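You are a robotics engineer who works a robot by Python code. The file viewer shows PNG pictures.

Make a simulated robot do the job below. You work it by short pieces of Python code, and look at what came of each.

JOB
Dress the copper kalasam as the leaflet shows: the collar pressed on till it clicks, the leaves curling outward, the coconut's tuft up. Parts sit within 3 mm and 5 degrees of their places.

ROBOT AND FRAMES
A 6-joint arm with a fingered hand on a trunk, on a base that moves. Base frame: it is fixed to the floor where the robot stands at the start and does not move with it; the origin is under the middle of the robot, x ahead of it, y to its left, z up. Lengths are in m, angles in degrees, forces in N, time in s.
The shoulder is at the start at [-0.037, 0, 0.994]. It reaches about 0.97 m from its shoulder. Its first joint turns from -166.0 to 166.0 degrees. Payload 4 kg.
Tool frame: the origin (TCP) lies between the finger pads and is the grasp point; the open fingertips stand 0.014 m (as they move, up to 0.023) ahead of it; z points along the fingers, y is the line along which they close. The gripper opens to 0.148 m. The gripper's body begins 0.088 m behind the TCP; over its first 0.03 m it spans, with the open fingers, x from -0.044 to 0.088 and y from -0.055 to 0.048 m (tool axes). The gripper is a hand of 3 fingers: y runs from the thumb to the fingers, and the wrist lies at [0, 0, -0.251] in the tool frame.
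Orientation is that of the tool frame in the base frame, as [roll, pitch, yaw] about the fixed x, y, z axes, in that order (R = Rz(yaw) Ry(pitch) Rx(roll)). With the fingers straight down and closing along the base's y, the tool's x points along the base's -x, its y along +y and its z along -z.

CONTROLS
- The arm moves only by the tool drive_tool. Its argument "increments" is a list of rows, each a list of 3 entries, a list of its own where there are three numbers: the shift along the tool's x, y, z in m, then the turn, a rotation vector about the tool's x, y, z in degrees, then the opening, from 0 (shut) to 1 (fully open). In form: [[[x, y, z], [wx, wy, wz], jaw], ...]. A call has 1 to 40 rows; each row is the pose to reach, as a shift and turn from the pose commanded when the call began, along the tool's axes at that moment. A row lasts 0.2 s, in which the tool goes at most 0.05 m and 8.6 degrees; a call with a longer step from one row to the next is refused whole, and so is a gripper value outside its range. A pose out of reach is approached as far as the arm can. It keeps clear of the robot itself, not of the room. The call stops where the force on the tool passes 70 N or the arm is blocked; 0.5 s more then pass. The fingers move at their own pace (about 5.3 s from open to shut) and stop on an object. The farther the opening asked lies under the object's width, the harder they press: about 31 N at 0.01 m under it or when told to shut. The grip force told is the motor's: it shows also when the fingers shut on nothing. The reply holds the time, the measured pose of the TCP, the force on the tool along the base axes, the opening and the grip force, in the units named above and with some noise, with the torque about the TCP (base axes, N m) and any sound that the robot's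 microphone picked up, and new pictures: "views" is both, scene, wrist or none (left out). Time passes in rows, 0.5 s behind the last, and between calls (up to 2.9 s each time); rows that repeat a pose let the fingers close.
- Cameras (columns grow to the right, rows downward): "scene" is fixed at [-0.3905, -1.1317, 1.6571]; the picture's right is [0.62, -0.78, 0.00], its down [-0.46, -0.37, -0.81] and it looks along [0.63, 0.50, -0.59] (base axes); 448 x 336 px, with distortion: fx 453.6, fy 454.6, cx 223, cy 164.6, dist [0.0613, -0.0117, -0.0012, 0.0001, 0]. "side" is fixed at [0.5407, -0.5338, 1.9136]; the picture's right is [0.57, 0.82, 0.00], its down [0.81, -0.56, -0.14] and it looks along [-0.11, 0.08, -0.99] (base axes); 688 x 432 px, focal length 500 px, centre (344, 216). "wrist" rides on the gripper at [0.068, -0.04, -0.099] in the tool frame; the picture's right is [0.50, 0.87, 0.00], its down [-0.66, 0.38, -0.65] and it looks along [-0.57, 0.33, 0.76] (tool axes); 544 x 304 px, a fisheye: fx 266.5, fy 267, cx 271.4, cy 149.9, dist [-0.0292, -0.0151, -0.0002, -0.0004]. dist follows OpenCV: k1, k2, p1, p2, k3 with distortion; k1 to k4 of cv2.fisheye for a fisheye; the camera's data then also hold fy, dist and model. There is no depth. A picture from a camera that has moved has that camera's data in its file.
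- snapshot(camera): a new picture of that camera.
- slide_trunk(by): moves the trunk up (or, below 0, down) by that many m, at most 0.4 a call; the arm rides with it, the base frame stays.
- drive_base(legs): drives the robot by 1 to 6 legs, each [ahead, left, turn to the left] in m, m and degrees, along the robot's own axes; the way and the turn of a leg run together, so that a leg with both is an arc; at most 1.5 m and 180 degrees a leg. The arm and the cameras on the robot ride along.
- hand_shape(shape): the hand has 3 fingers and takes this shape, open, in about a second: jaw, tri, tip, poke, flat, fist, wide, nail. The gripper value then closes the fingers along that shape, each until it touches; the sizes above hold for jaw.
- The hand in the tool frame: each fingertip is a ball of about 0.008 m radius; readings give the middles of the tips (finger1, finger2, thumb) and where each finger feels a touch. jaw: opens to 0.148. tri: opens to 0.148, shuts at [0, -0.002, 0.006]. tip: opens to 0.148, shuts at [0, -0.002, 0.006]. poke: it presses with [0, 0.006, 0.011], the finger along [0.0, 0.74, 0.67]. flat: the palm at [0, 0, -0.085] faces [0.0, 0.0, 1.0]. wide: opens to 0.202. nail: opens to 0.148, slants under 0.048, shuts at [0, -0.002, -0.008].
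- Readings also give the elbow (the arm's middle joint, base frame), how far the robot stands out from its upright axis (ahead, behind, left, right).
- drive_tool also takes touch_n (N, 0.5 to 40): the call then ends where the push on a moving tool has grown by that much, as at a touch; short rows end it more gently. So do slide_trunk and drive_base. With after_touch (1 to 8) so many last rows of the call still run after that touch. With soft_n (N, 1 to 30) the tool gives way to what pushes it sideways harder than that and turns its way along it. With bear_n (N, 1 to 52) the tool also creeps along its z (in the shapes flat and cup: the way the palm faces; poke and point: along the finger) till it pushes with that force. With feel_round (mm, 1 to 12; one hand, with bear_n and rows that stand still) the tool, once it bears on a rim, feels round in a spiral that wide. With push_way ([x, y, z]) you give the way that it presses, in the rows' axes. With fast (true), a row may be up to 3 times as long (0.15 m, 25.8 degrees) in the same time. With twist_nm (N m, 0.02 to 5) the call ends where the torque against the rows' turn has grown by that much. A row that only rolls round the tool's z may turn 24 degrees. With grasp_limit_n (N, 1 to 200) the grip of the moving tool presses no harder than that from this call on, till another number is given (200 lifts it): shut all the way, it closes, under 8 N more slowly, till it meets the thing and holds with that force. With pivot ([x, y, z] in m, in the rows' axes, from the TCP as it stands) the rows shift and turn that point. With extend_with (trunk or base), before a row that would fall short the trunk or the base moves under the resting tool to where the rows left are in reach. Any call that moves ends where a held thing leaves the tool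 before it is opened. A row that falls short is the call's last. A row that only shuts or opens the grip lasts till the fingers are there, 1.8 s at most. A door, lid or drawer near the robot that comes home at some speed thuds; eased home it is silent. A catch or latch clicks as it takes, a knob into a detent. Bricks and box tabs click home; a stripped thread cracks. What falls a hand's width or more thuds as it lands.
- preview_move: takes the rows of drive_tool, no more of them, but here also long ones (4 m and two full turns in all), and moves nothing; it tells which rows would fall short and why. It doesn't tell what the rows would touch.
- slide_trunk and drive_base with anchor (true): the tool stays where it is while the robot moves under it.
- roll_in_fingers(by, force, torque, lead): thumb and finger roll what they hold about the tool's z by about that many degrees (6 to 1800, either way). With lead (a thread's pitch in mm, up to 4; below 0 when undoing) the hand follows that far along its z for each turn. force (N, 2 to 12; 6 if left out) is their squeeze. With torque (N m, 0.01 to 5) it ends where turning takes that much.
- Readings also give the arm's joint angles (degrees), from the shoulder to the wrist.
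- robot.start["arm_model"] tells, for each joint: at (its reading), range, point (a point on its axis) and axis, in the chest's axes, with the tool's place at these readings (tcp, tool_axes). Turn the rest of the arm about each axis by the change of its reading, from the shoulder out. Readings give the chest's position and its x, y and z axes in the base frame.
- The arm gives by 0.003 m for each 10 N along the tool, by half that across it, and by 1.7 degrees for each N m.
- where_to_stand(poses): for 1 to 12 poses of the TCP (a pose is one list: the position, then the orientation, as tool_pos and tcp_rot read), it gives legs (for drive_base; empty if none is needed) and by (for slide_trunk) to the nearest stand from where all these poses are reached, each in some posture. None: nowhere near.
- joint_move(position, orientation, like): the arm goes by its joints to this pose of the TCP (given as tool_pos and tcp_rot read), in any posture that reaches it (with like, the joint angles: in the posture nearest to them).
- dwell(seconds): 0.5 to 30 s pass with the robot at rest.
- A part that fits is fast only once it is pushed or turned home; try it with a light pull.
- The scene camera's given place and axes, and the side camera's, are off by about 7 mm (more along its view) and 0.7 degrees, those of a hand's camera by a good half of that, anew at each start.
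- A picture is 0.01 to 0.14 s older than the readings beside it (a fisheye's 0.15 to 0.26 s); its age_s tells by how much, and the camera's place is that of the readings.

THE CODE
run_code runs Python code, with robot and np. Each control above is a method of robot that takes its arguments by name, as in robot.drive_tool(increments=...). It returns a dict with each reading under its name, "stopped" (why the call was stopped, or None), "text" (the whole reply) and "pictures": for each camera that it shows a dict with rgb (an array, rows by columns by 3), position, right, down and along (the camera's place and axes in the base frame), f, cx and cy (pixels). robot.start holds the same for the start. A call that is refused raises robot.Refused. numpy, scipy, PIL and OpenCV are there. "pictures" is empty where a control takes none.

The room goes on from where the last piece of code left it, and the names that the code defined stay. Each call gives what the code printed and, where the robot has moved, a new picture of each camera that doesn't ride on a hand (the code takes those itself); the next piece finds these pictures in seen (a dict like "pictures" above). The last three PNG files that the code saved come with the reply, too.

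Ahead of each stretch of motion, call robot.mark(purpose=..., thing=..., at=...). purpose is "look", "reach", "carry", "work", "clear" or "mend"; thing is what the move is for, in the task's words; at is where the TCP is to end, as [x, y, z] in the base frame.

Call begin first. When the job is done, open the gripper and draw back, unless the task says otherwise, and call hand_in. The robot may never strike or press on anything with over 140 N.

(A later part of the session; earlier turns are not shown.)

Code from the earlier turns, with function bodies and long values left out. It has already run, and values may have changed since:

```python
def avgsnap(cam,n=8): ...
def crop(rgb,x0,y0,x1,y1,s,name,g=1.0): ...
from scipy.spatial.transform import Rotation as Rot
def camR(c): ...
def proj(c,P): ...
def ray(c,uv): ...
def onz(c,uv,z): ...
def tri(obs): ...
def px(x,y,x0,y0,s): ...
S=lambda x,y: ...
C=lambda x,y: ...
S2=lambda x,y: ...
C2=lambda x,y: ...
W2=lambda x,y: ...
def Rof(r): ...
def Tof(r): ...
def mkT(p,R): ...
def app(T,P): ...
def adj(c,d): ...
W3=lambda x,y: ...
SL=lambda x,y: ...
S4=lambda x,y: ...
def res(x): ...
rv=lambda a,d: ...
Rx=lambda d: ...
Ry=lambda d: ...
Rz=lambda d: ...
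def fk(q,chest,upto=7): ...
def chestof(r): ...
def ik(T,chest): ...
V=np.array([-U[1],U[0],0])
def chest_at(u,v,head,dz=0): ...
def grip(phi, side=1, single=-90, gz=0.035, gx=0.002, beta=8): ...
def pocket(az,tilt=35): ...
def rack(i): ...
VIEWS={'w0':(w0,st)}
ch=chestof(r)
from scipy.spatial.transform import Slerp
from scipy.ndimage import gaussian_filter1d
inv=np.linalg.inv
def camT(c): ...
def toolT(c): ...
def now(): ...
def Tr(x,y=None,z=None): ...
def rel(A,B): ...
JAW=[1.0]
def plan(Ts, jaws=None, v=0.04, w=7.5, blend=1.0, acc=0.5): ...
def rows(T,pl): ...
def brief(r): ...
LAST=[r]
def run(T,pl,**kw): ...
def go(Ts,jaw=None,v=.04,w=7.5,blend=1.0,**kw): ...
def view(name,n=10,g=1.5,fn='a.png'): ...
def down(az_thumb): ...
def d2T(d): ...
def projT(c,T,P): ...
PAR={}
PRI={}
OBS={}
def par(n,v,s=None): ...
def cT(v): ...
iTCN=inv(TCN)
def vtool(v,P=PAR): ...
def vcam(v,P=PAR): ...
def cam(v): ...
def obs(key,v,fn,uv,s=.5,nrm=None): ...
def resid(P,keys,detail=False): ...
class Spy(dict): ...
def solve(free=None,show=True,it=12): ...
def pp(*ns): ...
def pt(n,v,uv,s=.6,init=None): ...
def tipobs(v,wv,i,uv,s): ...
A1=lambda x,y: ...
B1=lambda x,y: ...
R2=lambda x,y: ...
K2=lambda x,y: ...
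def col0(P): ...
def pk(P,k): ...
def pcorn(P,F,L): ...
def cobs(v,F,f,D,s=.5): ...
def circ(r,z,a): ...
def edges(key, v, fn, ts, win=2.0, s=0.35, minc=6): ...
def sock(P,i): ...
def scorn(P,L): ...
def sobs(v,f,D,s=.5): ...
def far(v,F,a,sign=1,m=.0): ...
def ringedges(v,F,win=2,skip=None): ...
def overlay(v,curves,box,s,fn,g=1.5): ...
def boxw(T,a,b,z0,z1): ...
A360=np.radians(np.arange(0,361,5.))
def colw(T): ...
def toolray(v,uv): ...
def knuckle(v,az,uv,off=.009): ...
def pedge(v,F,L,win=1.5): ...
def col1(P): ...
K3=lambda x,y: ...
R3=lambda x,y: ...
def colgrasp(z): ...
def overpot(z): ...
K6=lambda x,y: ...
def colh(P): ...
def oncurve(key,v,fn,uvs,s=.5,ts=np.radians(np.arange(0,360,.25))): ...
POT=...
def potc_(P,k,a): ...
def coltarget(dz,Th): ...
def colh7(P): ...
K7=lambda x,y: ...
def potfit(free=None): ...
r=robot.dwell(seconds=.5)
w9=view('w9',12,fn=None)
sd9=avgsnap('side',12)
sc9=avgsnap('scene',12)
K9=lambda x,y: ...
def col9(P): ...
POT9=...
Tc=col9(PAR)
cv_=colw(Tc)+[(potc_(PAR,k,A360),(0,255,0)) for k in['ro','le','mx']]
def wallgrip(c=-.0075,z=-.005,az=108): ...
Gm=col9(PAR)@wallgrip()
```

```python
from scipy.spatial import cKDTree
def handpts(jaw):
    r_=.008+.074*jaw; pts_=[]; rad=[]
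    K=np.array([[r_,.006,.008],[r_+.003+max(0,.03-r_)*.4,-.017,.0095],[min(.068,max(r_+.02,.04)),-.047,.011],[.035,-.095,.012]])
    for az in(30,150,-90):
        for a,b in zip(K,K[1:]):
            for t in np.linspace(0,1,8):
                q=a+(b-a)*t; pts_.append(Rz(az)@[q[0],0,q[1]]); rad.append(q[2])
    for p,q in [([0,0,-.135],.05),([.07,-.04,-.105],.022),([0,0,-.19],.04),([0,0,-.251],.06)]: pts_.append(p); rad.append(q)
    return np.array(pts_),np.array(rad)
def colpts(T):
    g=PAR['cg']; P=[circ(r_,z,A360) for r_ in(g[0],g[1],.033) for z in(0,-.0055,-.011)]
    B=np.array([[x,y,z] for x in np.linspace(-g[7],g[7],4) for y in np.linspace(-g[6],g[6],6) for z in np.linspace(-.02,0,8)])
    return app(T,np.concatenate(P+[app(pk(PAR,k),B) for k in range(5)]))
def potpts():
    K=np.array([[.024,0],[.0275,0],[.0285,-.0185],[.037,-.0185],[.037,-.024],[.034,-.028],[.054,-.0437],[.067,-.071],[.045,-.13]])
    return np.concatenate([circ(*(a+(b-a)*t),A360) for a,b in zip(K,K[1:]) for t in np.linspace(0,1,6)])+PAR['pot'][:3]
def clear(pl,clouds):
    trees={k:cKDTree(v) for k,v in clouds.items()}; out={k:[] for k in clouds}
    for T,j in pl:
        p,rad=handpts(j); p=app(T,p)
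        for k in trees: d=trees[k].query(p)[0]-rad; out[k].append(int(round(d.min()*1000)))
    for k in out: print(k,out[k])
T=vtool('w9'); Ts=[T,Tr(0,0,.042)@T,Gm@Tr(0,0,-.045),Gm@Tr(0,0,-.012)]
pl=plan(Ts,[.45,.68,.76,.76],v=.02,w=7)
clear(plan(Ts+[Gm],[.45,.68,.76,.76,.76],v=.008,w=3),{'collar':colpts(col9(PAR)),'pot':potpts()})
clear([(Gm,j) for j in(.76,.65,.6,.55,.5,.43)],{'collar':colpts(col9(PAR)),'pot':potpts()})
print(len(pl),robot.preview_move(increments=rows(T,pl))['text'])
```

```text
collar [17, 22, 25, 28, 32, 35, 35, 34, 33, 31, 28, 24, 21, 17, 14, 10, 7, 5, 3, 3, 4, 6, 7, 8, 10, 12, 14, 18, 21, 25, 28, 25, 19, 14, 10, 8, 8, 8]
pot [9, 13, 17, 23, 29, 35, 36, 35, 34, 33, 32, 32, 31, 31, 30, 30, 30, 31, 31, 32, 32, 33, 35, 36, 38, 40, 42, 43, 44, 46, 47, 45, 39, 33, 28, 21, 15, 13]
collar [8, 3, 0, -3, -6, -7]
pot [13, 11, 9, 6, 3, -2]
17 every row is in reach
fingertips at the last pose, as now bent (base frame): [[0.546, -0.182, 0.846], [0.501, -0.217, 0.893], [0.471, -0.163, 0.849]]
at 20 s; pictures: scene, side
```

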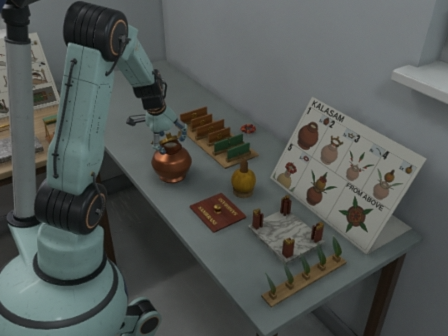

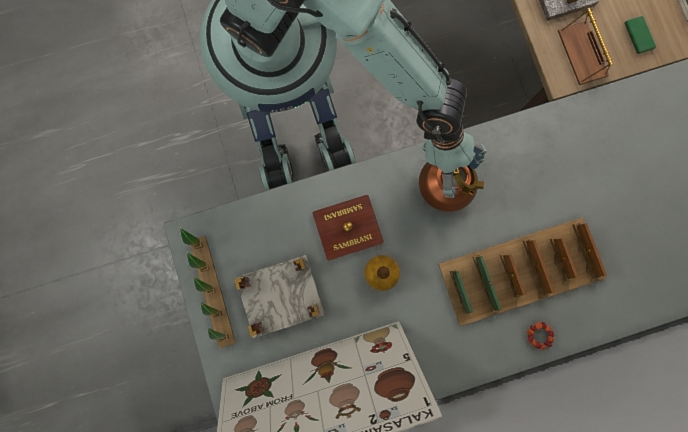

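```python
T=vtool('w9'); Ts=[T,Tr(0,0,.055)@T,Gm@Tr(0,0,-.055),Gm@Tr(0,0,-.004)]
clear(plan(Ts,[.45,.7,.76,.74],v=.008,w=3,blend=2.5),{'collar':colpts(col9(PAR))})
robot.mark(purpose='mend',thing='collar',at=Gm[:3,3].tolist())
r=run(T,plan(Ts,[.45,.7,.76,.74],v=.02,w=7))
w10=view('w10',12,fn=None); print(rel(Gm,toolT(w10)),rel(Gm,Tof(r)))
cv_=colw(col9(PAR))+[(potc_(PAR,k,A360),(0,255,0)) for k in['ro','le','nb']]
overlay('w10',cv_,(130,30,410,240),5,'a.png'); crop(w10['rgb'],130,30,410,240,5,'b.png',1.7)
```

```text
collar [17, 22, 24, 27, 30, 33, 35, 36, 35, 34, 34, 33, 32, 28, 25, 22, 19, 17, 15, 13, 12, 13, 13, 15, 17, 18, 20, 23, 25, 29, 32, 34, 32, 28, 22, 16, 11, 8, 7, 7]
t: 24.4 | tool_pos: [0.5079, -0.1882, 0.8611] | tcp_rot: [156.4, 39.4, 38.6] | contact_force: [0.1, 0.2, 0.7] | wrist_torque: [0.02, 0.01, 0.0] | grip_width: 0.1112 | grip_force: 0.2 | fingertips: [[0.0552, 0.0307, 0.0064], [-0.0552, 0.0302, 0.0056], [0.0003, -0.0624, 0.0061]] | joint angles: [-52.7, 46.5, 0.0, 67.5, -33.7, 98.5, 87.3] | joints allow a turn about the tool's z of: [80.0, -260.0] | chest position: [-0.0029, -0.3656, 0.999]
(array([ 0.0012,  0.0003, -0.0027]), array([-0.2776, -0.0531,  0.13  ])) (array([ 0.0034,  0.0004, -0.004 ]), array([-0.2806, -0.0284,  0.1257]))
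at 24 s; pictures: scene, side, a.png, b.png
```

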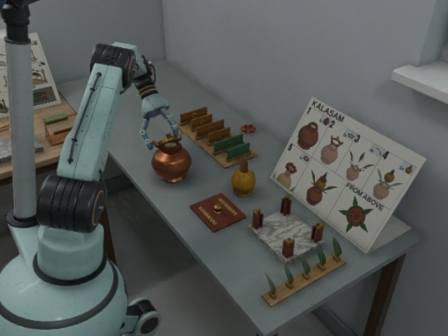

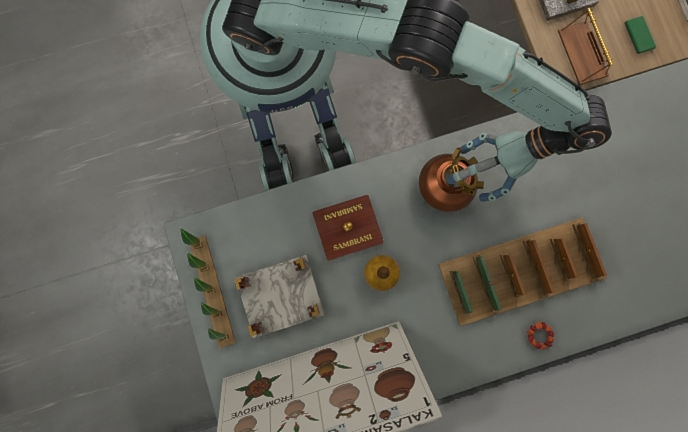

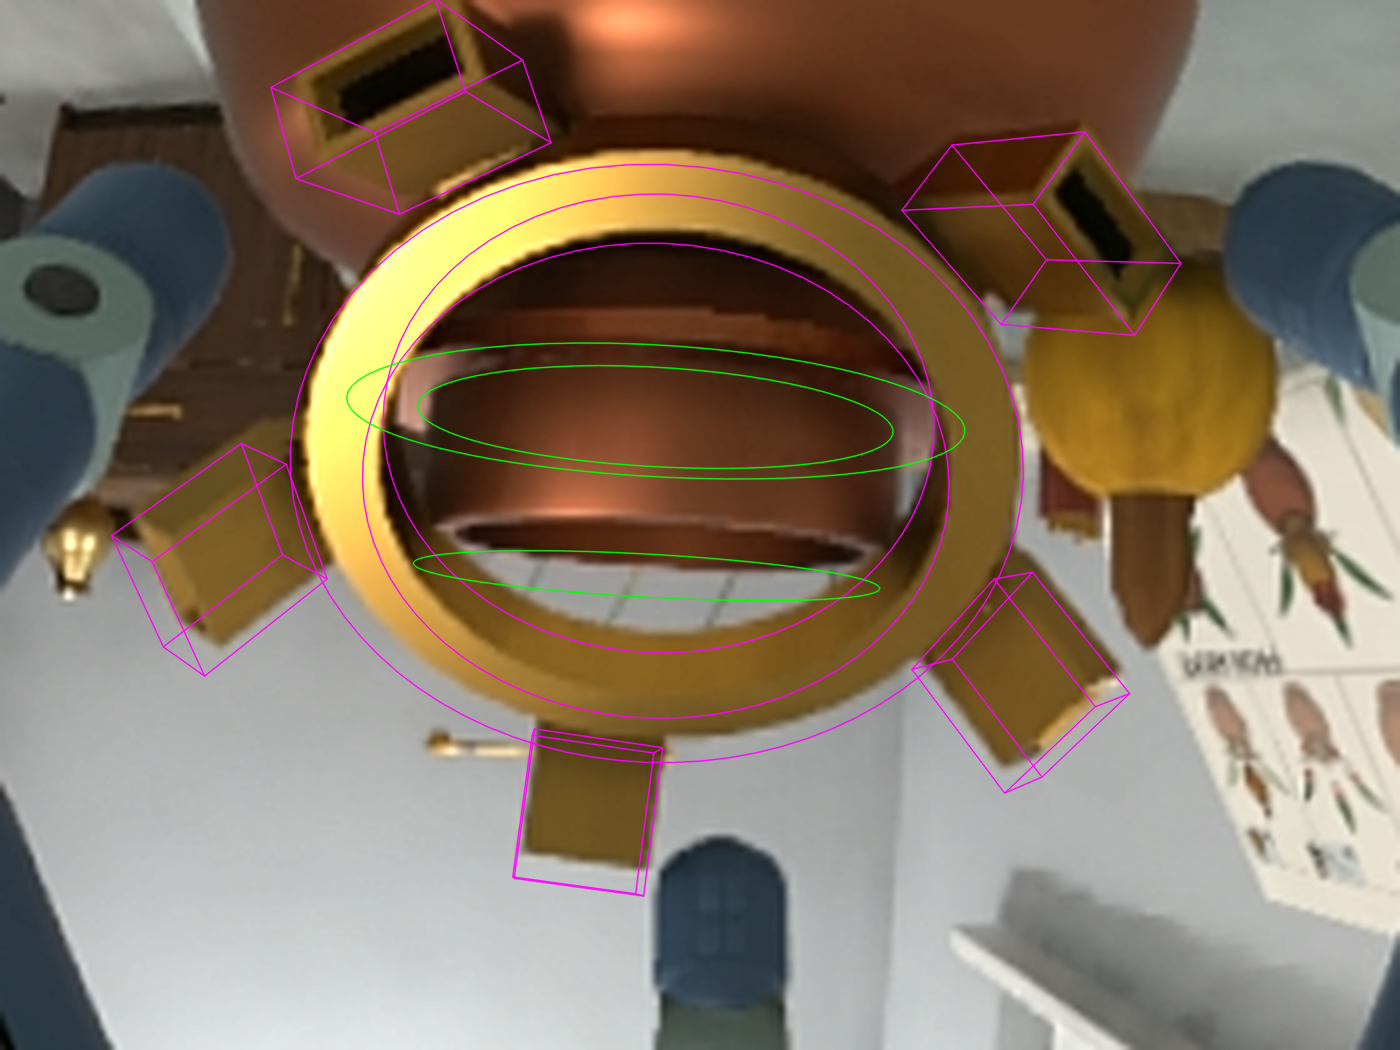

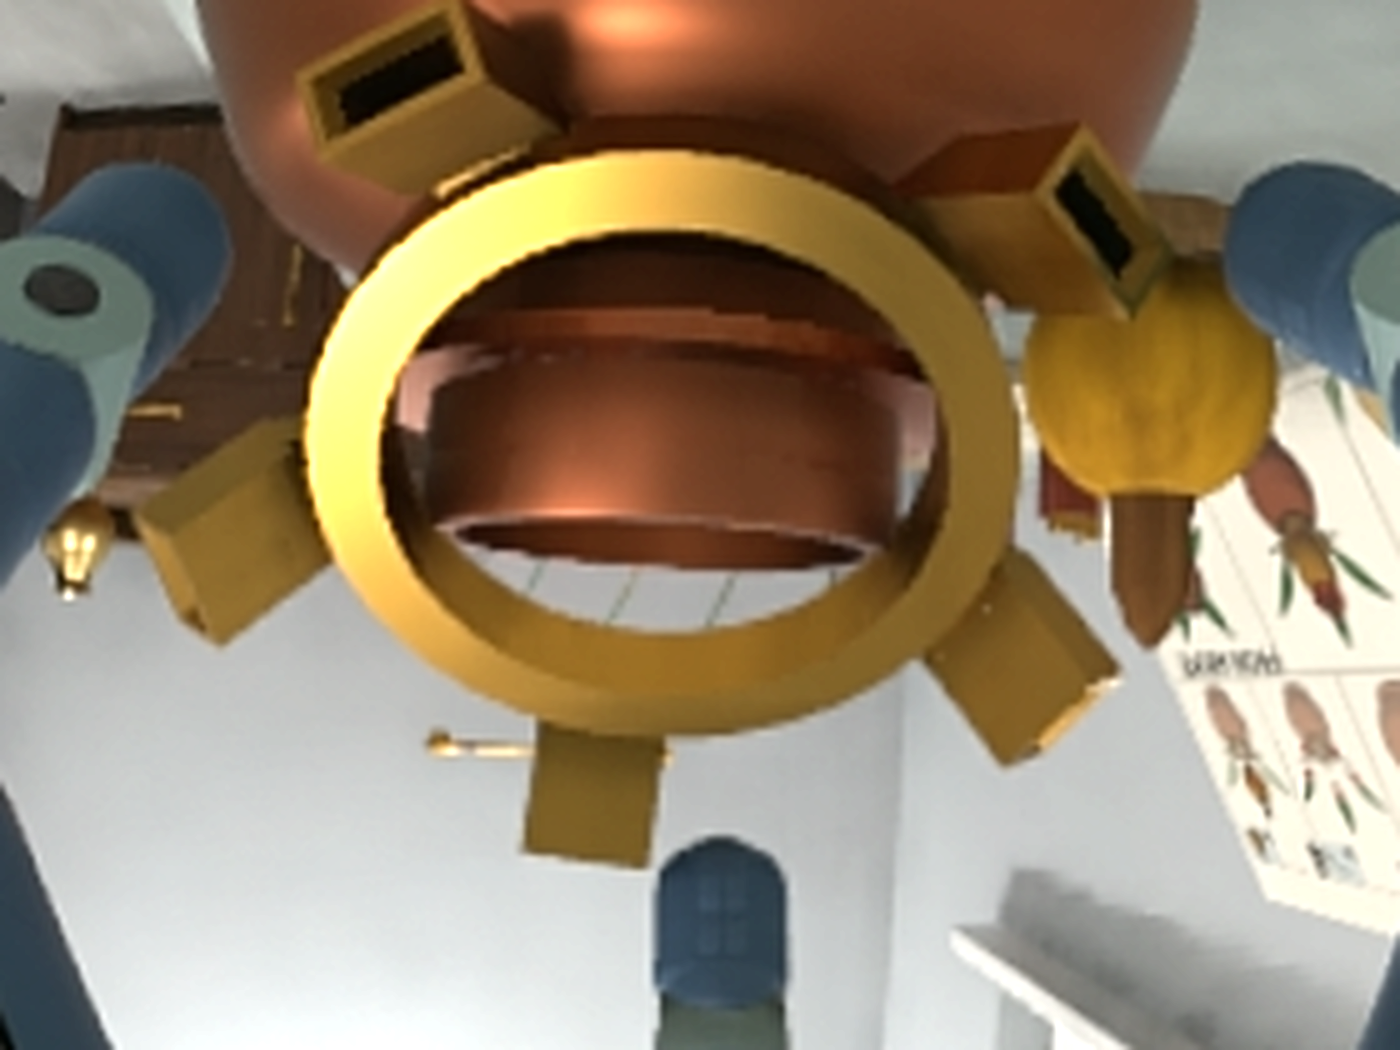

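```python
K10=lambda x,y:px(x,y,130,30,5)
for v in['w2','w3','w4','w6','w7','w10']: PRI['d_'+v]=(np.array([0,0,-.0007,0,0,0]),np.array([.0008,.0008,.0015,.002,.002,.002]))
cobs('w10',col9,K10,{(1,1,1):(294,80),(1,-1,1):(320,158),(1,-1,-1):(483,79),(0,1,1):(1082,122),(0,1,-1):(1173,250),(0,-1,-1):(1130,318),(0,-1,1):(1034,192),(4,-1,1):(1092,683),(4,-1,-1):(1005,767),(4,1,1):(1121,671),(3,-1,-1):(523,853),(3,1,1):(650,869),(2,1,-1):(134,518),(2,-1,1):(218,647)})
POT.update({('w10','ro'):[K10(*p) for p in[(480,517),(560,513),(660,515),(760,525),(830,537),(600,567),(700,571),(780,570)]],('w10','le'):[K10(*p) for p in[(480,340),(580,333),(700,338),(800,350)]],('w10','nb'):[K10(425,400),K10(897,410)],('w9','ro'):POT9['ro'],('w9','le'):POT9['le']})
pt('ctip','w10',K10(1147,648),1.)
solve(show=False); ringedges('w10',col9,1.5); potfit()
pp('dW','pot','pot2','cg',*['d_w%d'%i for i in(0,1,2,3,4,6,7,9,10)])
Gm=col9(PAR)@wallgrip(); print(rel(vtool('w10'),Gm))
overlay('w10',colw(col9(PAR))+[(potc_(PAR,k,A360),(0,255,0)) for k in['ro','le','nb']],(130,30,410,240),5,'a.png')
```

```text
rms 0.76 bad {('p6n', 'w0'): 2.5, ('p5n', 'w0'): 3.8, ('p4n', 'c0'): 3.0, ('wt', 'w0'): 1.9, ('tip2', 'w1'): 1.8, (('pe', 4, 1, 1), 'w2'): 2.1}
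dW [-0.0019 -0.0005 -0.0039 -0.0006 -0.     -0.0003] +- [0.0004 0.0004 0.0004 0.0013 0.0014 0.0013]
pot [ 0.491  -0.2133  0.8608  0.0277  0.0242  0.0164  0.0371] +- [0.0004 0.0004 0.0005 0.0001 0.0004 0.0002 0.0002]
pot2 [0.0289 0.054  0.0427 0.0667 0.0703] +- [0.0002 0.0013 0.0027 0.0008 0.0038]
cg [0.0368 0.0293 0.0108 0.0519 0.0078 0.657  0.0078 0.0042] +- [0.0001 0.0001 0.0001 0.0001 0.0001 0.0057 0.     0.    ]
d_w0 [ 0.0008 -0.0003  0.0004 -0.0002  0.0007  0.0007] +- [0.0004 0.0004 0.0004 0.0013 0.0013 0.0012]
d_w1 [-0.0001 -0.0005 -0.      0.0002 -0.0011  0.0016] +- [0.0004 0.0004 0.0004 0.0013 0.0013 0.0012]
d_w2 [ 0.0013 -0.0007 -0.0003 -0.0001  0.0009 -0.0037] +- [0.0005 0.0005 0.0007 0.0016 0.0017 0.0016]
d_w3 [-0.0002 -0.0008 -0.0013  0.0002  0.0013  0.0023] +- [0.0005 0.0005 0.0007 0.0018 0.0017 0.0016]
d_w4 [ 0.0002  0.     -0.0003 -0.0016  0.0002 -0.0019] +- [0.0005 0.0005 0.0007 0.0015 0.0016 0.0017]
d_w6 [-0.0008 -0.0004 -0.001   0.0023 -0.0019 -0.0004] +- [0.0004 0.0003 0.0006 0.0017 0.0017 0.0013]
d_w7 [-0.0001  0.0012  0.0027  0.      0.0009 -0.0003] +- [0.0004 0.0003 0.0005 0.0019 0.0019 0.0019]
d_w9 [-0.0002  0.0005 -0.0002 -0.0006  0.0002 -0.0002] +- [0.0003 0.0003 0.0004 0.0014 0.0014 0.0014]
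d_w10 [ 0.0001 -0.0003 -0.0043  0.0002 -0.0017 -0.0001] +- [0.0006 0.0004 0.0004 0.0017 0.0016 0.0017]
(array([-0.0013,  0.0007,  0.0067]), array([ 0.2309,  0.225 , -0.0449]))
at 24 s; pictures: a.png
```

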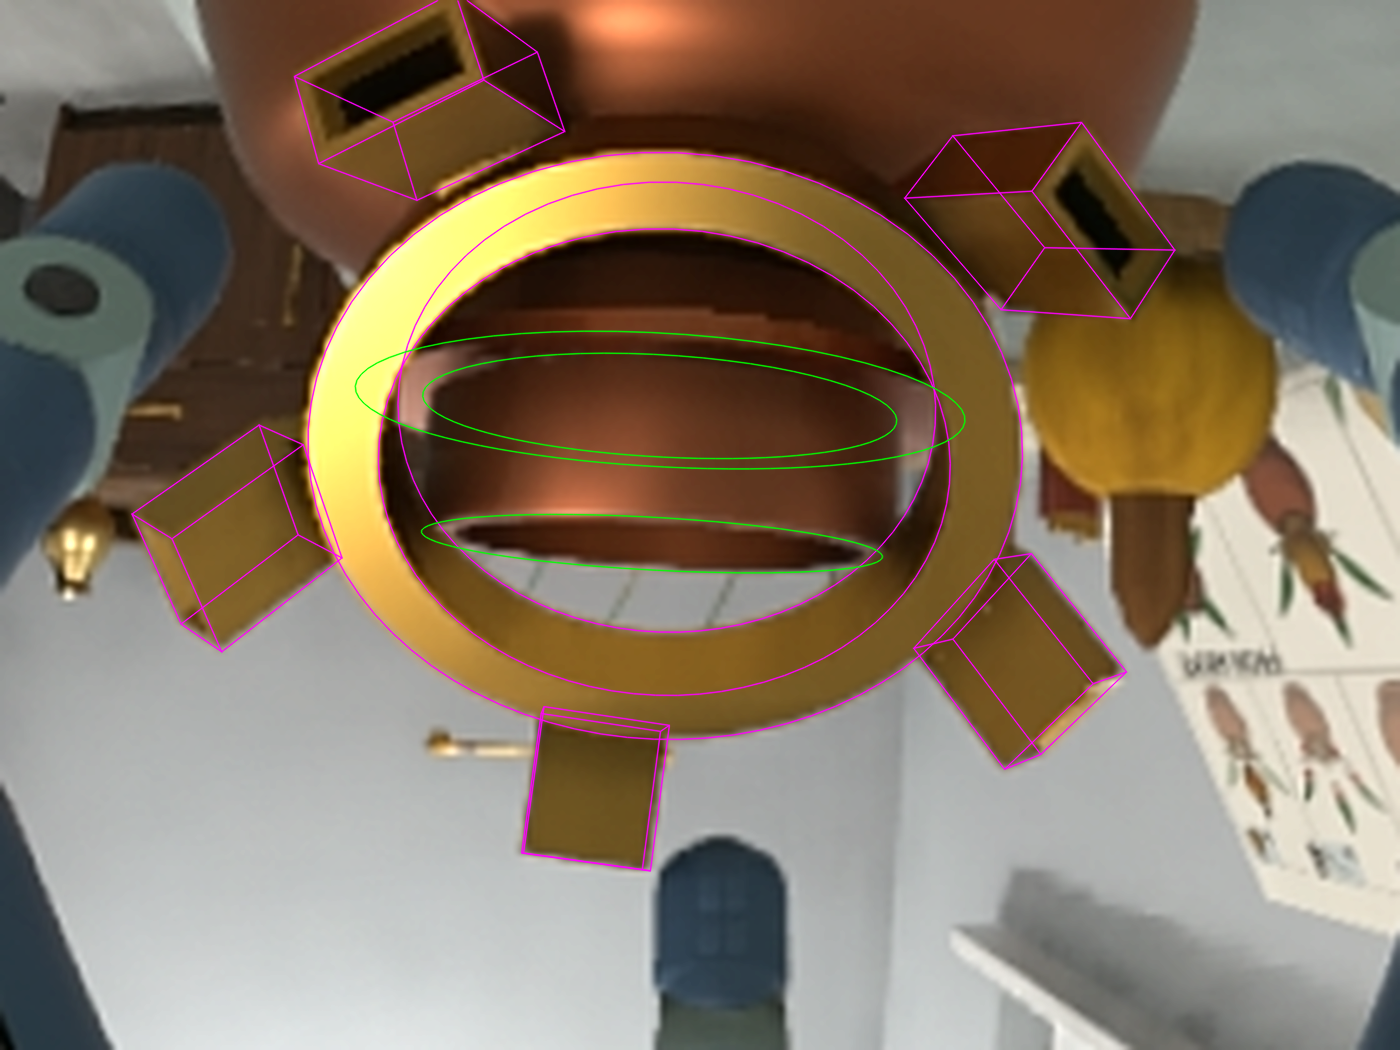

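```python
TC=[None]
def plan(Ts,jaws=None,v=.04,w=7.5,blend=1.0,acc=.5,tail=(.4,.15,.03)):
    if jaws is None: jaws=[JAW[0]]*len(Ts)
    L=[0]
    for A,B in zip(Ts,Ts[1:]):
        p,a=rel(A,B); L.append(L[-1]+max(np.linalg.norm(p)/v,np.linalg.norm(a)/w,1e-3))
    L=np.array(L); s=np.linspace(0,L[-1],600)
    P=np.stack([np.interp(s,L,[T[k,3] for T in Ts]) for k in range(3)],1)
    Q=Slerp(L,Rot.from_matrix([T[:3,:3] for T in Ts]))(s).as_quat()
    for i in range(1,len(Q)):
        if Q[i]@Q[i-1]<0: Q[i]*=-1
    X=np.c_[P,Q]
    if len(Ts)>2 and blend>0:
        Y=np.r_[2*X[0]-X[:0:-1],X,2*X[-1]-X[-2::-1]]; X=gaussian_filter1d(Y,min(140,blend*.5/(s[1]-s[0])),axis=0)[599:1199]
    n=len(tail)
    while True:
        stp=np.array([min(1,acc*(i+.7)) for i in range(n)])
        if len(tail): stp[-len(tail):]=np.minimum(stp[-len(tail):],tail)
        if n and stp.sum()>=L[-1]: break
        n+=1
    ss=np.cumsum(stp)/stp.sum()*L[-1]; out=[]
    for t in ss:
        y=np.array([np.interp(t,s,X[:,k]) for k in range(7)]); out.append((mkT(y[:3],Rot.from_quat(y[3:]).as_matrix()),float(np.interp(t,L,jaws))))
    return out
def run(T,pl,**kw):
    r=robot.drive_tool(increments=rows(T,pl),**kw); JAW[0]=pl[-1][1]; LAST[0]=r; brief(r); TC[0]=pl[-1][0]
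    if r['stopped']: print('STOPPED',r['stopped'])
    return r
def fitcol(v,T0_,skip=None,wins=(4,2.5,1.5)):
    n='c_'+v; par(n,[*T0_[:3,3],*Rot.from_matrix(T0_[:3,:3]).as_rotvec()]); F=lambda P:d2T(P[n])
    for win in wins:
        ringedges(v,F,win,skip); cl=app(inv(F(PAR)),vcam(v)[:3,3])
        for k in range(5):
            c_=app(inv(pk(PAR,k)),cl); g=PAR['cg']; vis=lambda ax,s:s*c_[ax]>(g[7],g[6],0)[ax]+.004
            pedge(v,F,[(k,sx,sy) for sx in(1,-1) for sy in(1,-1) if vis(0,sx)!=vis(1,sy)],win)
            for sx in(1,-1):
                if vis(0,sx)!=vis(2,1): edges(('pm',k,sx),v,(lambda P,t,k=k,sx=sx:app(F(P)@pk(P,k),np.stack([sx*P['cg'][7]+0*t,t,0*t],1))),np.linspace(-.005,.005,4),win)
        solve([n],show=False)
    ks=[k for k in OBS if k[1]==v and (k[0] in('ri','ro') or k[0][0] in('pe','pm'))]; e=resid(PAR,ks)
    for k in ks:
        if k[0][0] in('pe','pm') and np.sqrt(np.mean(e[k]**2))>2: OBS.pop(k)
    solve([n]); return F(PAR)
T=Gm@Tr(.0013,-.0007,-.004)
r=run(T,plan([T,Gm],[.70,.66],v=.01))
w11=view('w11',12,fn=None); print(rel(Gm,toolT(w11))[0],rel(Gm,Tof(r))[0])
Tc=fitcol('w11',vtool('w11')@inv(Gm)@col9(PAR)); print(rel(vtool('w11'),Tc@wallgrip())); print(app(inv(Tc)@vtool('w11'),r['fingertips']))
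overlay('w11',colw(Tc),(130,30,410,240),5,'a.png')
```

```text
t: 25.5 | tool_pos: [0.5057, -0.1932, 0.8607] | tcp_rot: [156.4, 39.4, 38.6] | contact_force: [-0.6, 0.2, -1.1] | wrist_torque: [0.02, -0.01, -0.02] | grip_width: 0.0959 | grip_force: 0.1 | fingertips: [[0.0469, 0.0275, 0.0061], [-0.0471, 0.0268, 0.0065], [-0.0002, -0.0557, 0.006]] | joint angles: [-52.5, 46.0, 0.0, 68.6, -33.8, 97.8, 87.4] | joints allow a turn about the tool's z of: [80.0, -260.0] | chest position: [-0.0028, -0.3655, 0.999]
[-0.0004 -0.0003  0.0015] [0.     0.0008 0.0005]
rms 0.69 bad {(('pe', 3, -1, 1), 'w11'): 1.8}
(array([ 0.001 , -0.0005, -0.001 ]), array([0.1196, 0.3469, 0.0993]))
[[ 0.0546 -0.0195 -0.0063]
 [-0.035  -0.048  -0.0062]
 [-0.0161  0.0449 -0.0061]]
at 25 s; pictures: scene, side, a.png
```

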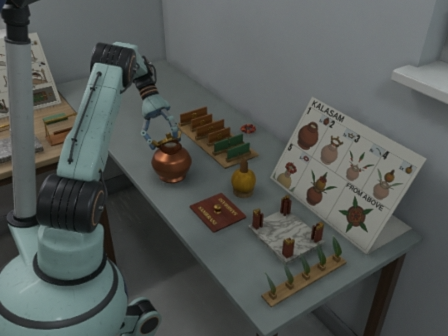

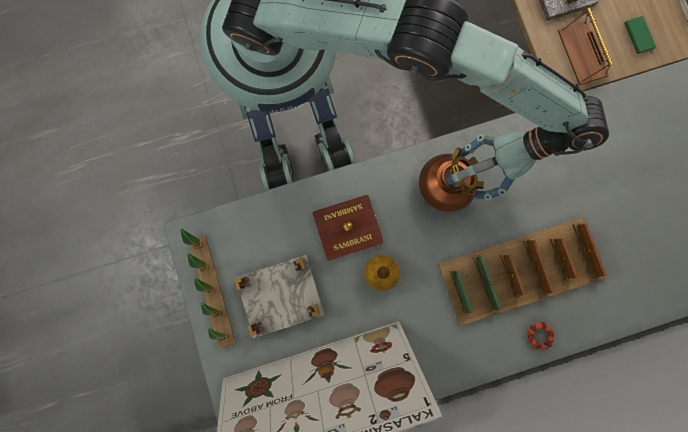

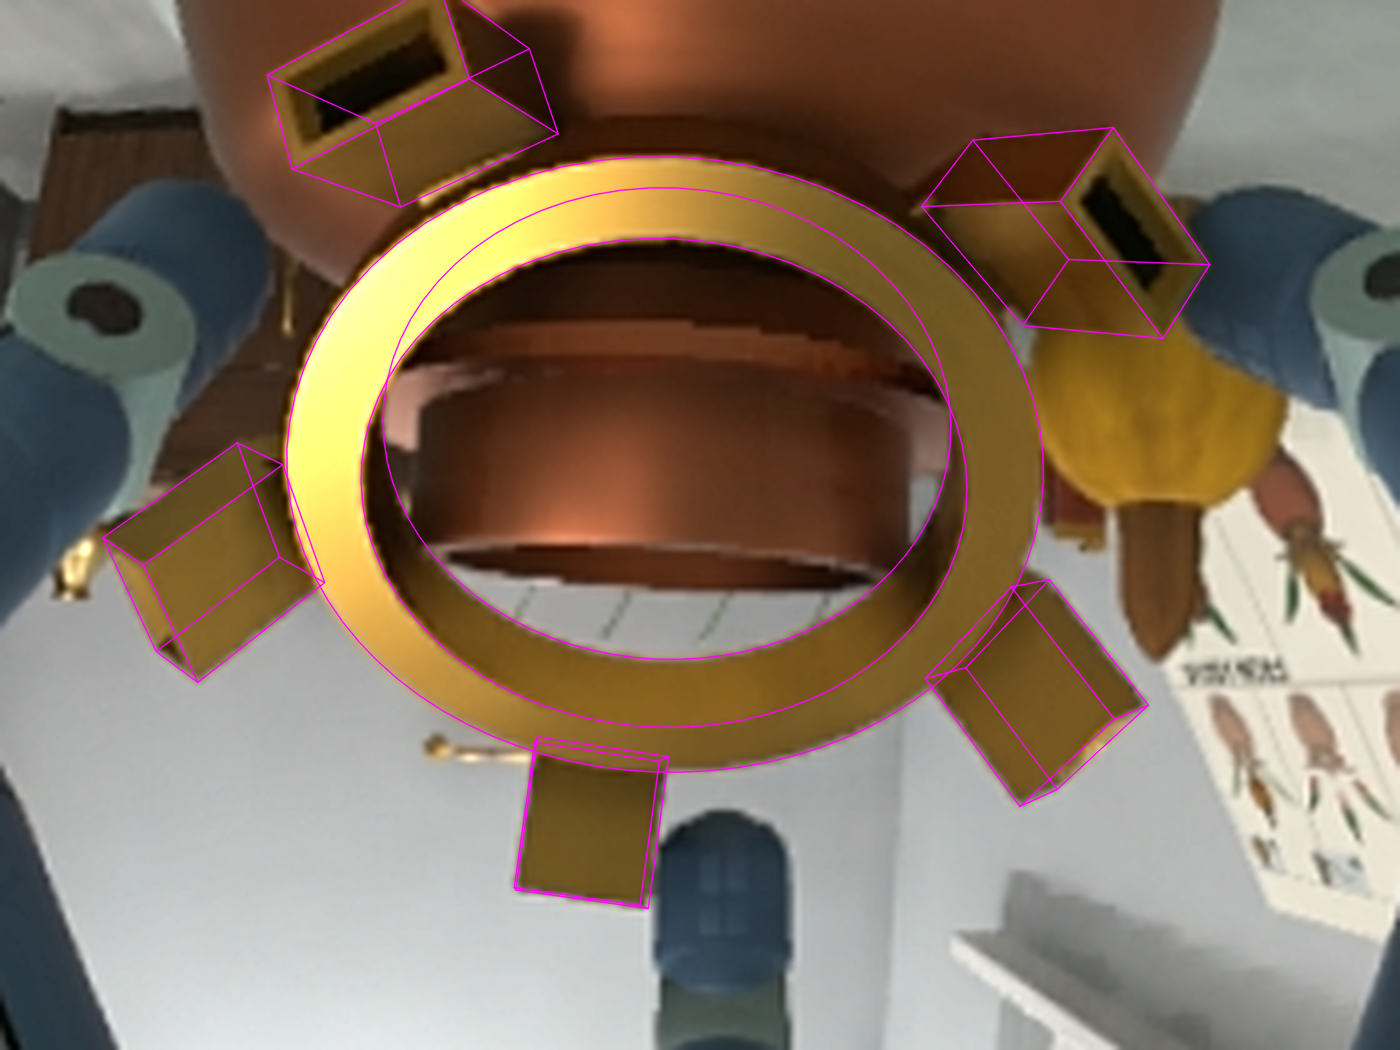

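```python
T=TC[0]; G=T@Tr(.001,0,-.0007)
r=run(T,[(G,.62),(G,.30),(G,.30)],grasp_limit_n=12)
w12=view('w12',12,fn=None); print(rel(G,toolT(w12))[0],rel(G,Tof(r))[0])
Tc=fitcol('w12',Tc,skip=lambda a:(np.abs(a-np.radians(108))<.25)|(np.abs(a-np.radians(235))<.25)|(np.abs(a-np.radians(341))<.25)); print(rel(vtool('w12'),Tc@wallgrip())); print(app(inv(Tc)@vtool('w12'),r['fingertips']))
overlay('w12',colw(Tc),(130,30,410,240),5,'a.png')
```

```text
t: 27.0 | tool_pos: [0.5066, -0.1915, 0.86] | tcp_rot: [156.4, 39.4, 38.6] | contact_force: [-0.9, 0.1, 0.0] | mean force: [0.38, -0.26, 0.2] | wrist_torque: [-0.02, 0.0, 0.01] | grip_width: 0.0708 | grip_force: 12.1 | fingertips: [[0.032, 0.0187, 0.0047], [-0.0321, 0.0194, 0.0054], [0.0001, -0.0491, 0.0057]] | touch: [[0.0278, 0.0164, 0.0045], [-0.0293, 0.0151, 0.0045], [-0.001, -0.044, 0.0063]] | joint angles: [-52.5, 46.2, 0.0, 68.3, -33.8, 97.9, 87.3] | joints allow a turn about the tool's z of: [80.0, -260.0] | chest position: [-0.0028, -0.3655, 0.999]
[-0.0017 -0.0012  0.001 ] [0.0008 0.0003 0.0004]
rms 0.64 bad {}
(array([ 0.0003,  0.0001, -0.0008]), array([ 0.8115, -0.1145, -0.0717]))
[[ 0.0382 -0.0151 -0.0041]
 [-0.0226 -0.0355 -0.0049]
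 [-0.013   0.0395 -0.0062]]
at 27 s; pictures: scene, side, a.png
```

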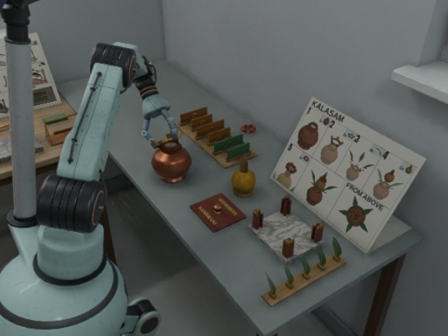

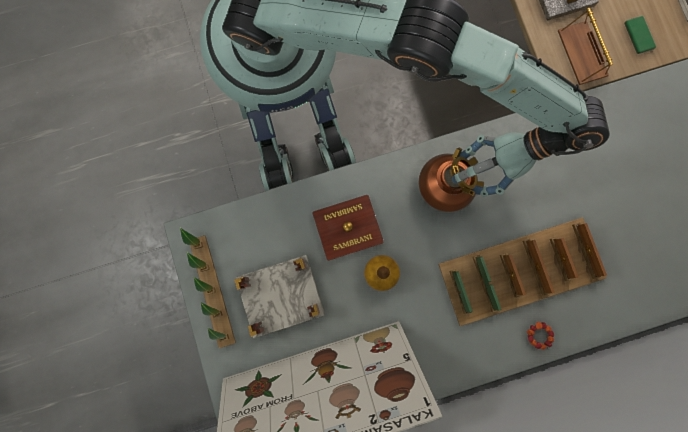

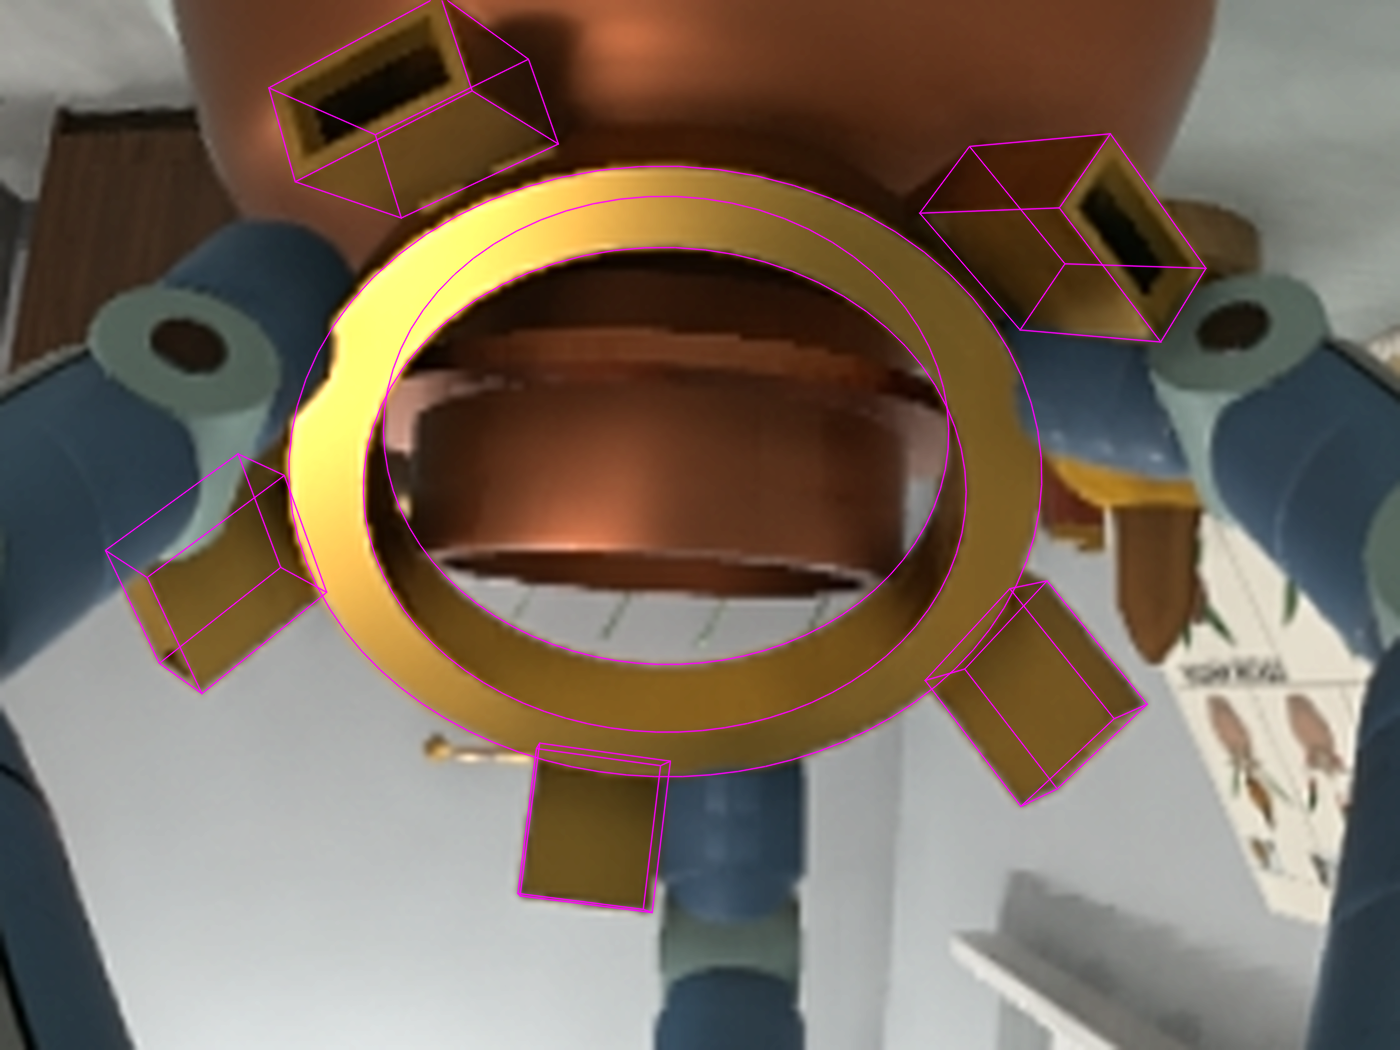

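```python
SK=lambda a:(np.abs(a-np.radians(108))<.25)|(np.abs(a-np.radians(235))<.25)|(np.abs(a-np.radians(341))<.25)
Th=inv(vtool('w12'))@Tc; T=TC[0]; C0=T@Th; pc=PAR['pot'][:3]
C3=mkT(pc+[0,0,.017],Rz(55)); sl=Slerp([0,1],Rot.from_matrix([C0[:3,:3],C3[:3,:3]]))
C1=mkT(C0[:3,3]+V*.004+[0,0,.012],sl(.15).as_matrix()); C2_=mkT(pc+V*.014+[0,0,.026],sl(.75).as_matrix())
pl=plan([X@inv(Th) for X in(C0,C1,C2_,C3)],v=.008,w=6)
tr=cKDTree(potpts()); print([round(tr.query(colpts(X@Th))[0].min()*1000,1) for X,j in pl]); clear(pl,{'pot':potpts()})
robot.mark(purpose='carry',thing='collar',at=(Tr(0,0,-.022)@pl[-1][0])[:3,3].tolist())
r=run(T,pl)
w13=view('w13',12,fn=None); print(rel(TC[0],toolT(w13))[0],rel(TC[0],Tof(r))[0])
Tc=fitcol('w13',vtool('w13')@Th,skip=SK); print(rel(Th,inv(vtool('w13'))@Tc)); print(app(inv(Tc)@vtool('w13'),r['fingertips']))
overlay('w13',colw(Tc)+[(potc_(PAR,k,A360),(0,255,0)) for k in['ro','le','mx']],(130,0,410,210),5,'a.png'); crop(w13['rgb'],170,0,370,180,7,'b.png',1.7)
```

```text
[np.float64(1.3), np.float64(4.5), np.float64(7.1), np.float64(7.8), np.float64(8.6), np.float64(9.8), np.float64(11.5), np.float64(12.9), np.float64(11.3), np.float64(8.0), np.float64(6.8), np.float64(6.3), np.float64(6.3)]
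pot [0, 3, 3, 2, 2, 4, 7, 9, 8, 5, 4, 3, 3]
t: 29.7 | tool_pos: [0.4986, -0.2167, 0.8782] | tcp_rot: [179.2, 0.2, 72.9] | contact_force: [0.2, -0.4, -1.0] | wrist_torque: [0.01, -0.01, 0.0] | grip_width: 0.0705 | grip_force: 12.3 | fingertips: [[0.032, 0.0206, 0.0044], [-0.0314, 0.0204, 0.0048], [0.0001, -0.0491, 0.0057]] | touch: [[0.0285, 0.0161, 0.0052], [-0.0279, 0.0159, 0.0045], [-0.0002, -0.0433, 0.0062]] | joint angles: [-39.1, 17.3, 0.0, 101.8, -9.9, 51.8, 43.8] | joints allow a turn about the tool's z of: [130.0, -210.0] | chest position: [-0.0028, -0.3656, 0.999]
[-0.     -0.0016  0.0012] [-0.0007  0.0009 -0.0001]
rms 0.58 bad {}
(array([ 0.    , -0.0004,  0.0002]), array([-0.0028, -0.3   ,  0.0334]))
[[ 0.0387 -0.0166 -0.0042]
 [-0.0217 -0.0359 -0.0044]
 [-0.013   0.0399 -0.0063]]
at 30 s; pictures: scene, side, a.png, b.png
```

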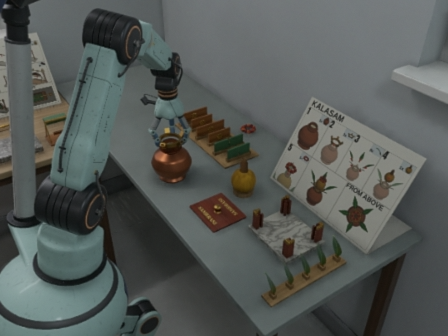

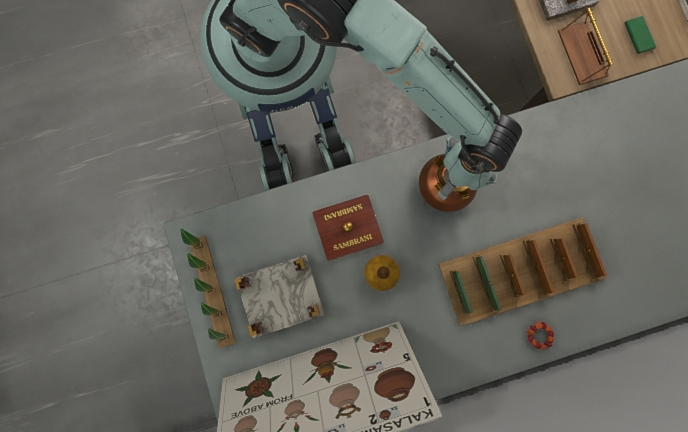

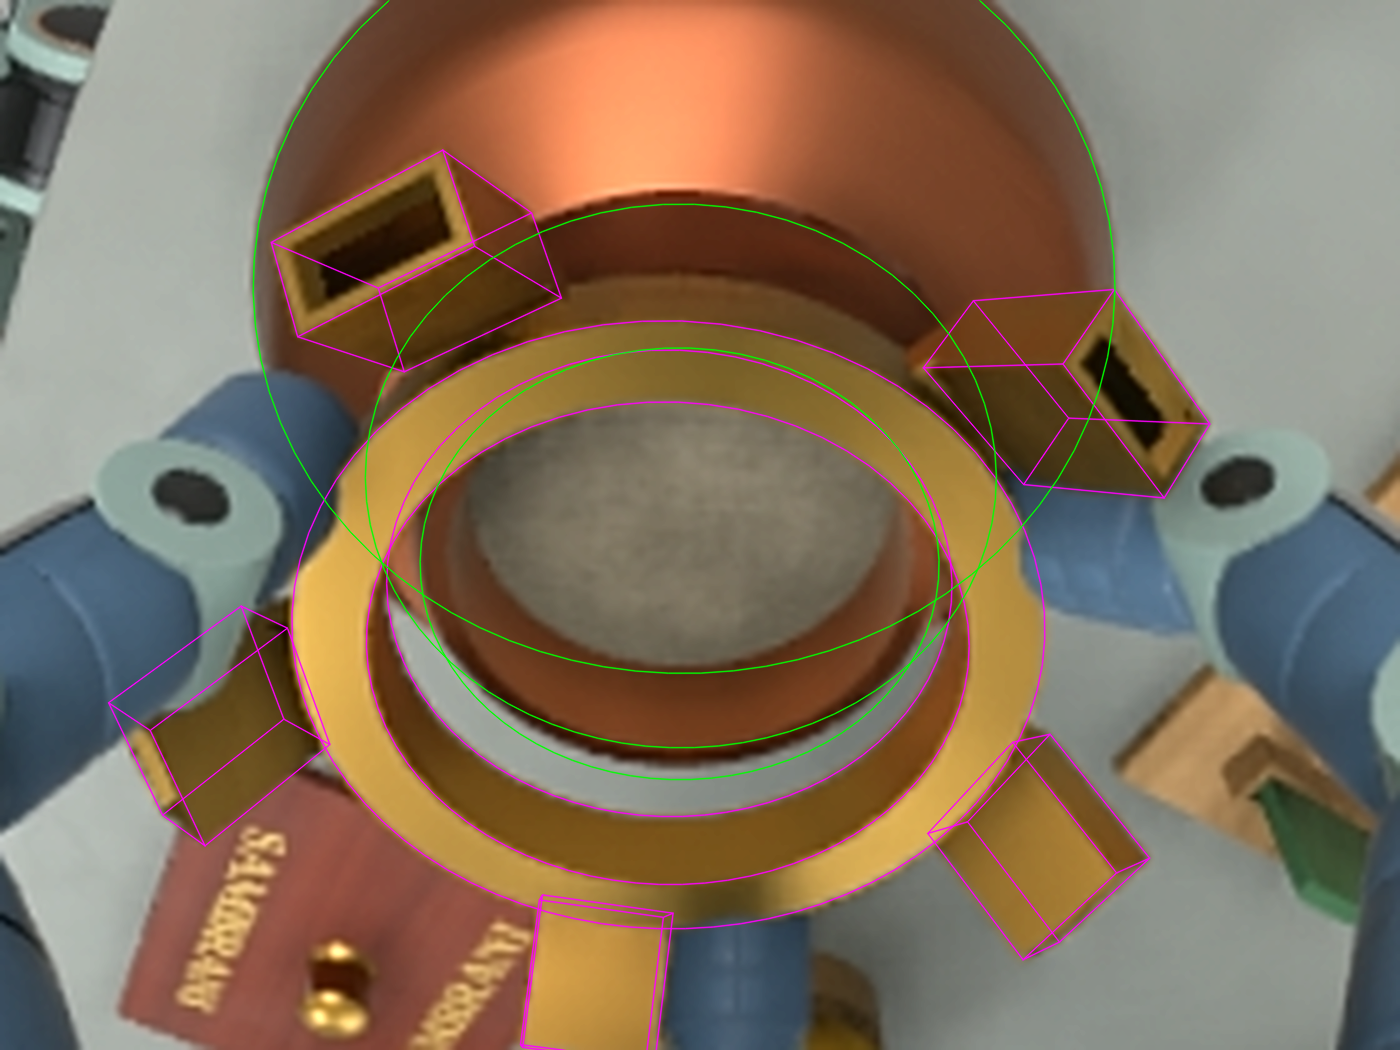

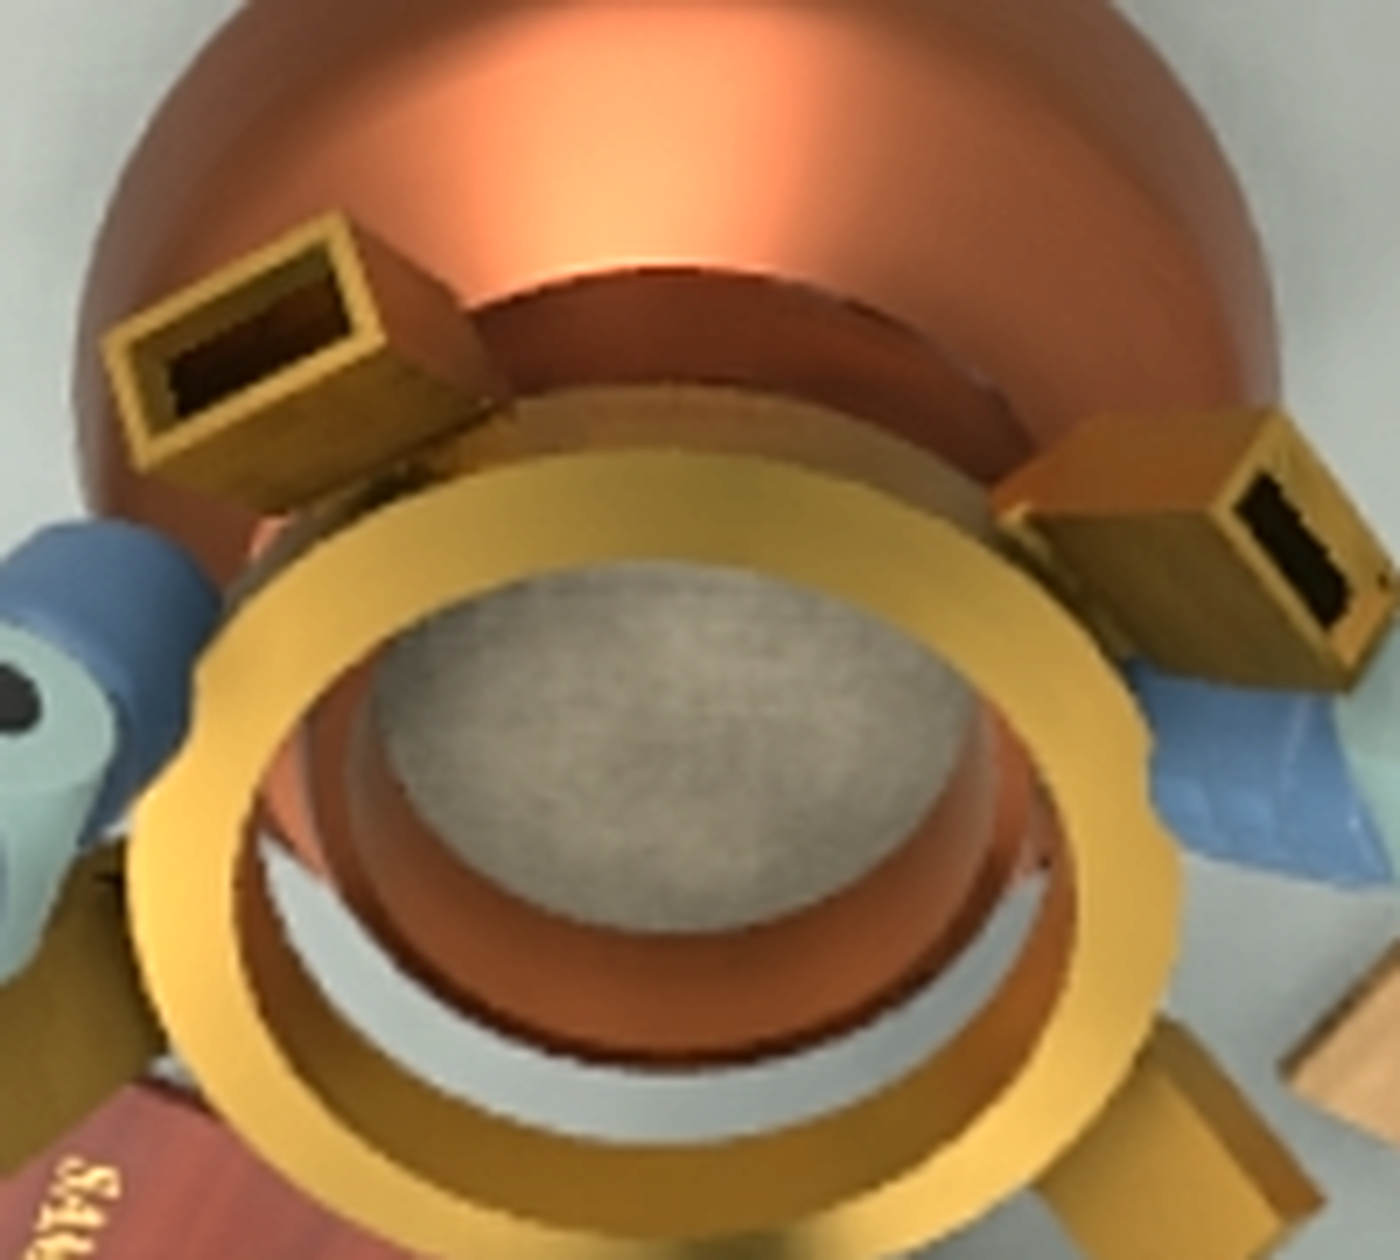

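```python
Th=inv(vtool('w13'))@Tc
for k in [k for k in OBS if k[1] in('w11','w12','w13')]: OBS.pop(k)
def setprior(v,Tcmd=None,s=.001):
    B=cT(v)@iTCN; L=[np.zeros(3),rel(B,Tof(VIEWS[v][1]))[0]]+([] if Tcmd is None else [rel(B,Tcmd)[0]])
    par('d_'+v,[*np.mean(L,0),0,0,0],[s]*3+[.002]*3)
setprior('w13',TC[0])
K13=lambda x,y:px(x,y,170,0,7)
POT.update({('w13','ro'):[K13(*p) for p in[(345,905),(400,975),(480,1030),(580,1066),(670,1076),(780,1062),(880,1022),(960,955),(1000,900)]],('w13','le'):[K13(*p) for p in[(490,312),(570,283),(670,272),(780,281),(880,315),(970,372),(1025,432)]],('w13','mx'):[K13(72,390),K13(100,230),K13(1282,390),K13(1255,230)]})
pt('lidB','w13',px(116,1013,130,0,5),1); pt('knob','w13',px(335,1013,130,0,5),1); pt('bc2','w13',px(1116,767,130,0,5),1)
potfit(); pp('pot','d_w13'); print(PRI['d_w13'][0])
Tc=vtool('w13')@Th; print(Tc, Tc[:3,3]-PAR['pot'][:3], app(Tc,[0,0,-.011])-PAR['pot'][:3])
overlay('w13',colw(Tc)+[(potc_(PAR,k,A360),(0,255,0)) for k in['ro','le','mx']],(170,0,370,180),7,'a.png')
```

```text
rms 1.85 bad {('p6n', 'w0'): 2.5, ('p5n', 'w0'): 3.8, ('p4n', 'c0'): 2.9, ('wt', 'w0'): 1.8, ('tip2', 'w1'): 1.9, (('pe', 4, 1, 1), 'w2'): 2.1, ('lidB', 'w13'): 40.2}
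pot [ 0.4911 -0.2134  0.8607  0.0277  0.0242  0.0164  0.0371] +- [0.0004 0.0004 0.0005 0.0001 0.0004 0.0002 0.0002]
d_w13 [-0.0006  0.0005 -0.001  -0.0005  0.001   0.0003] +- [0.0004 0.0004 0.0005 0.0019 0.0019 0.0019]
[-0.0002  0.0014 -0.0008  0.      0.      0.    ]
[[ 0.5745 -0.8185 -0.003   0.4901]
 [ 0.8185  0.5745  0.0002 -0.2138]
 [ 0.0016 -0.0025  1.      0.8778]
 [ 0.      0.      0.      1.    ]] [-0.001  -0.0004  0.0171] [-0.0009 -0.0004  0.0061]
at 30 s; pictures: a.png
```

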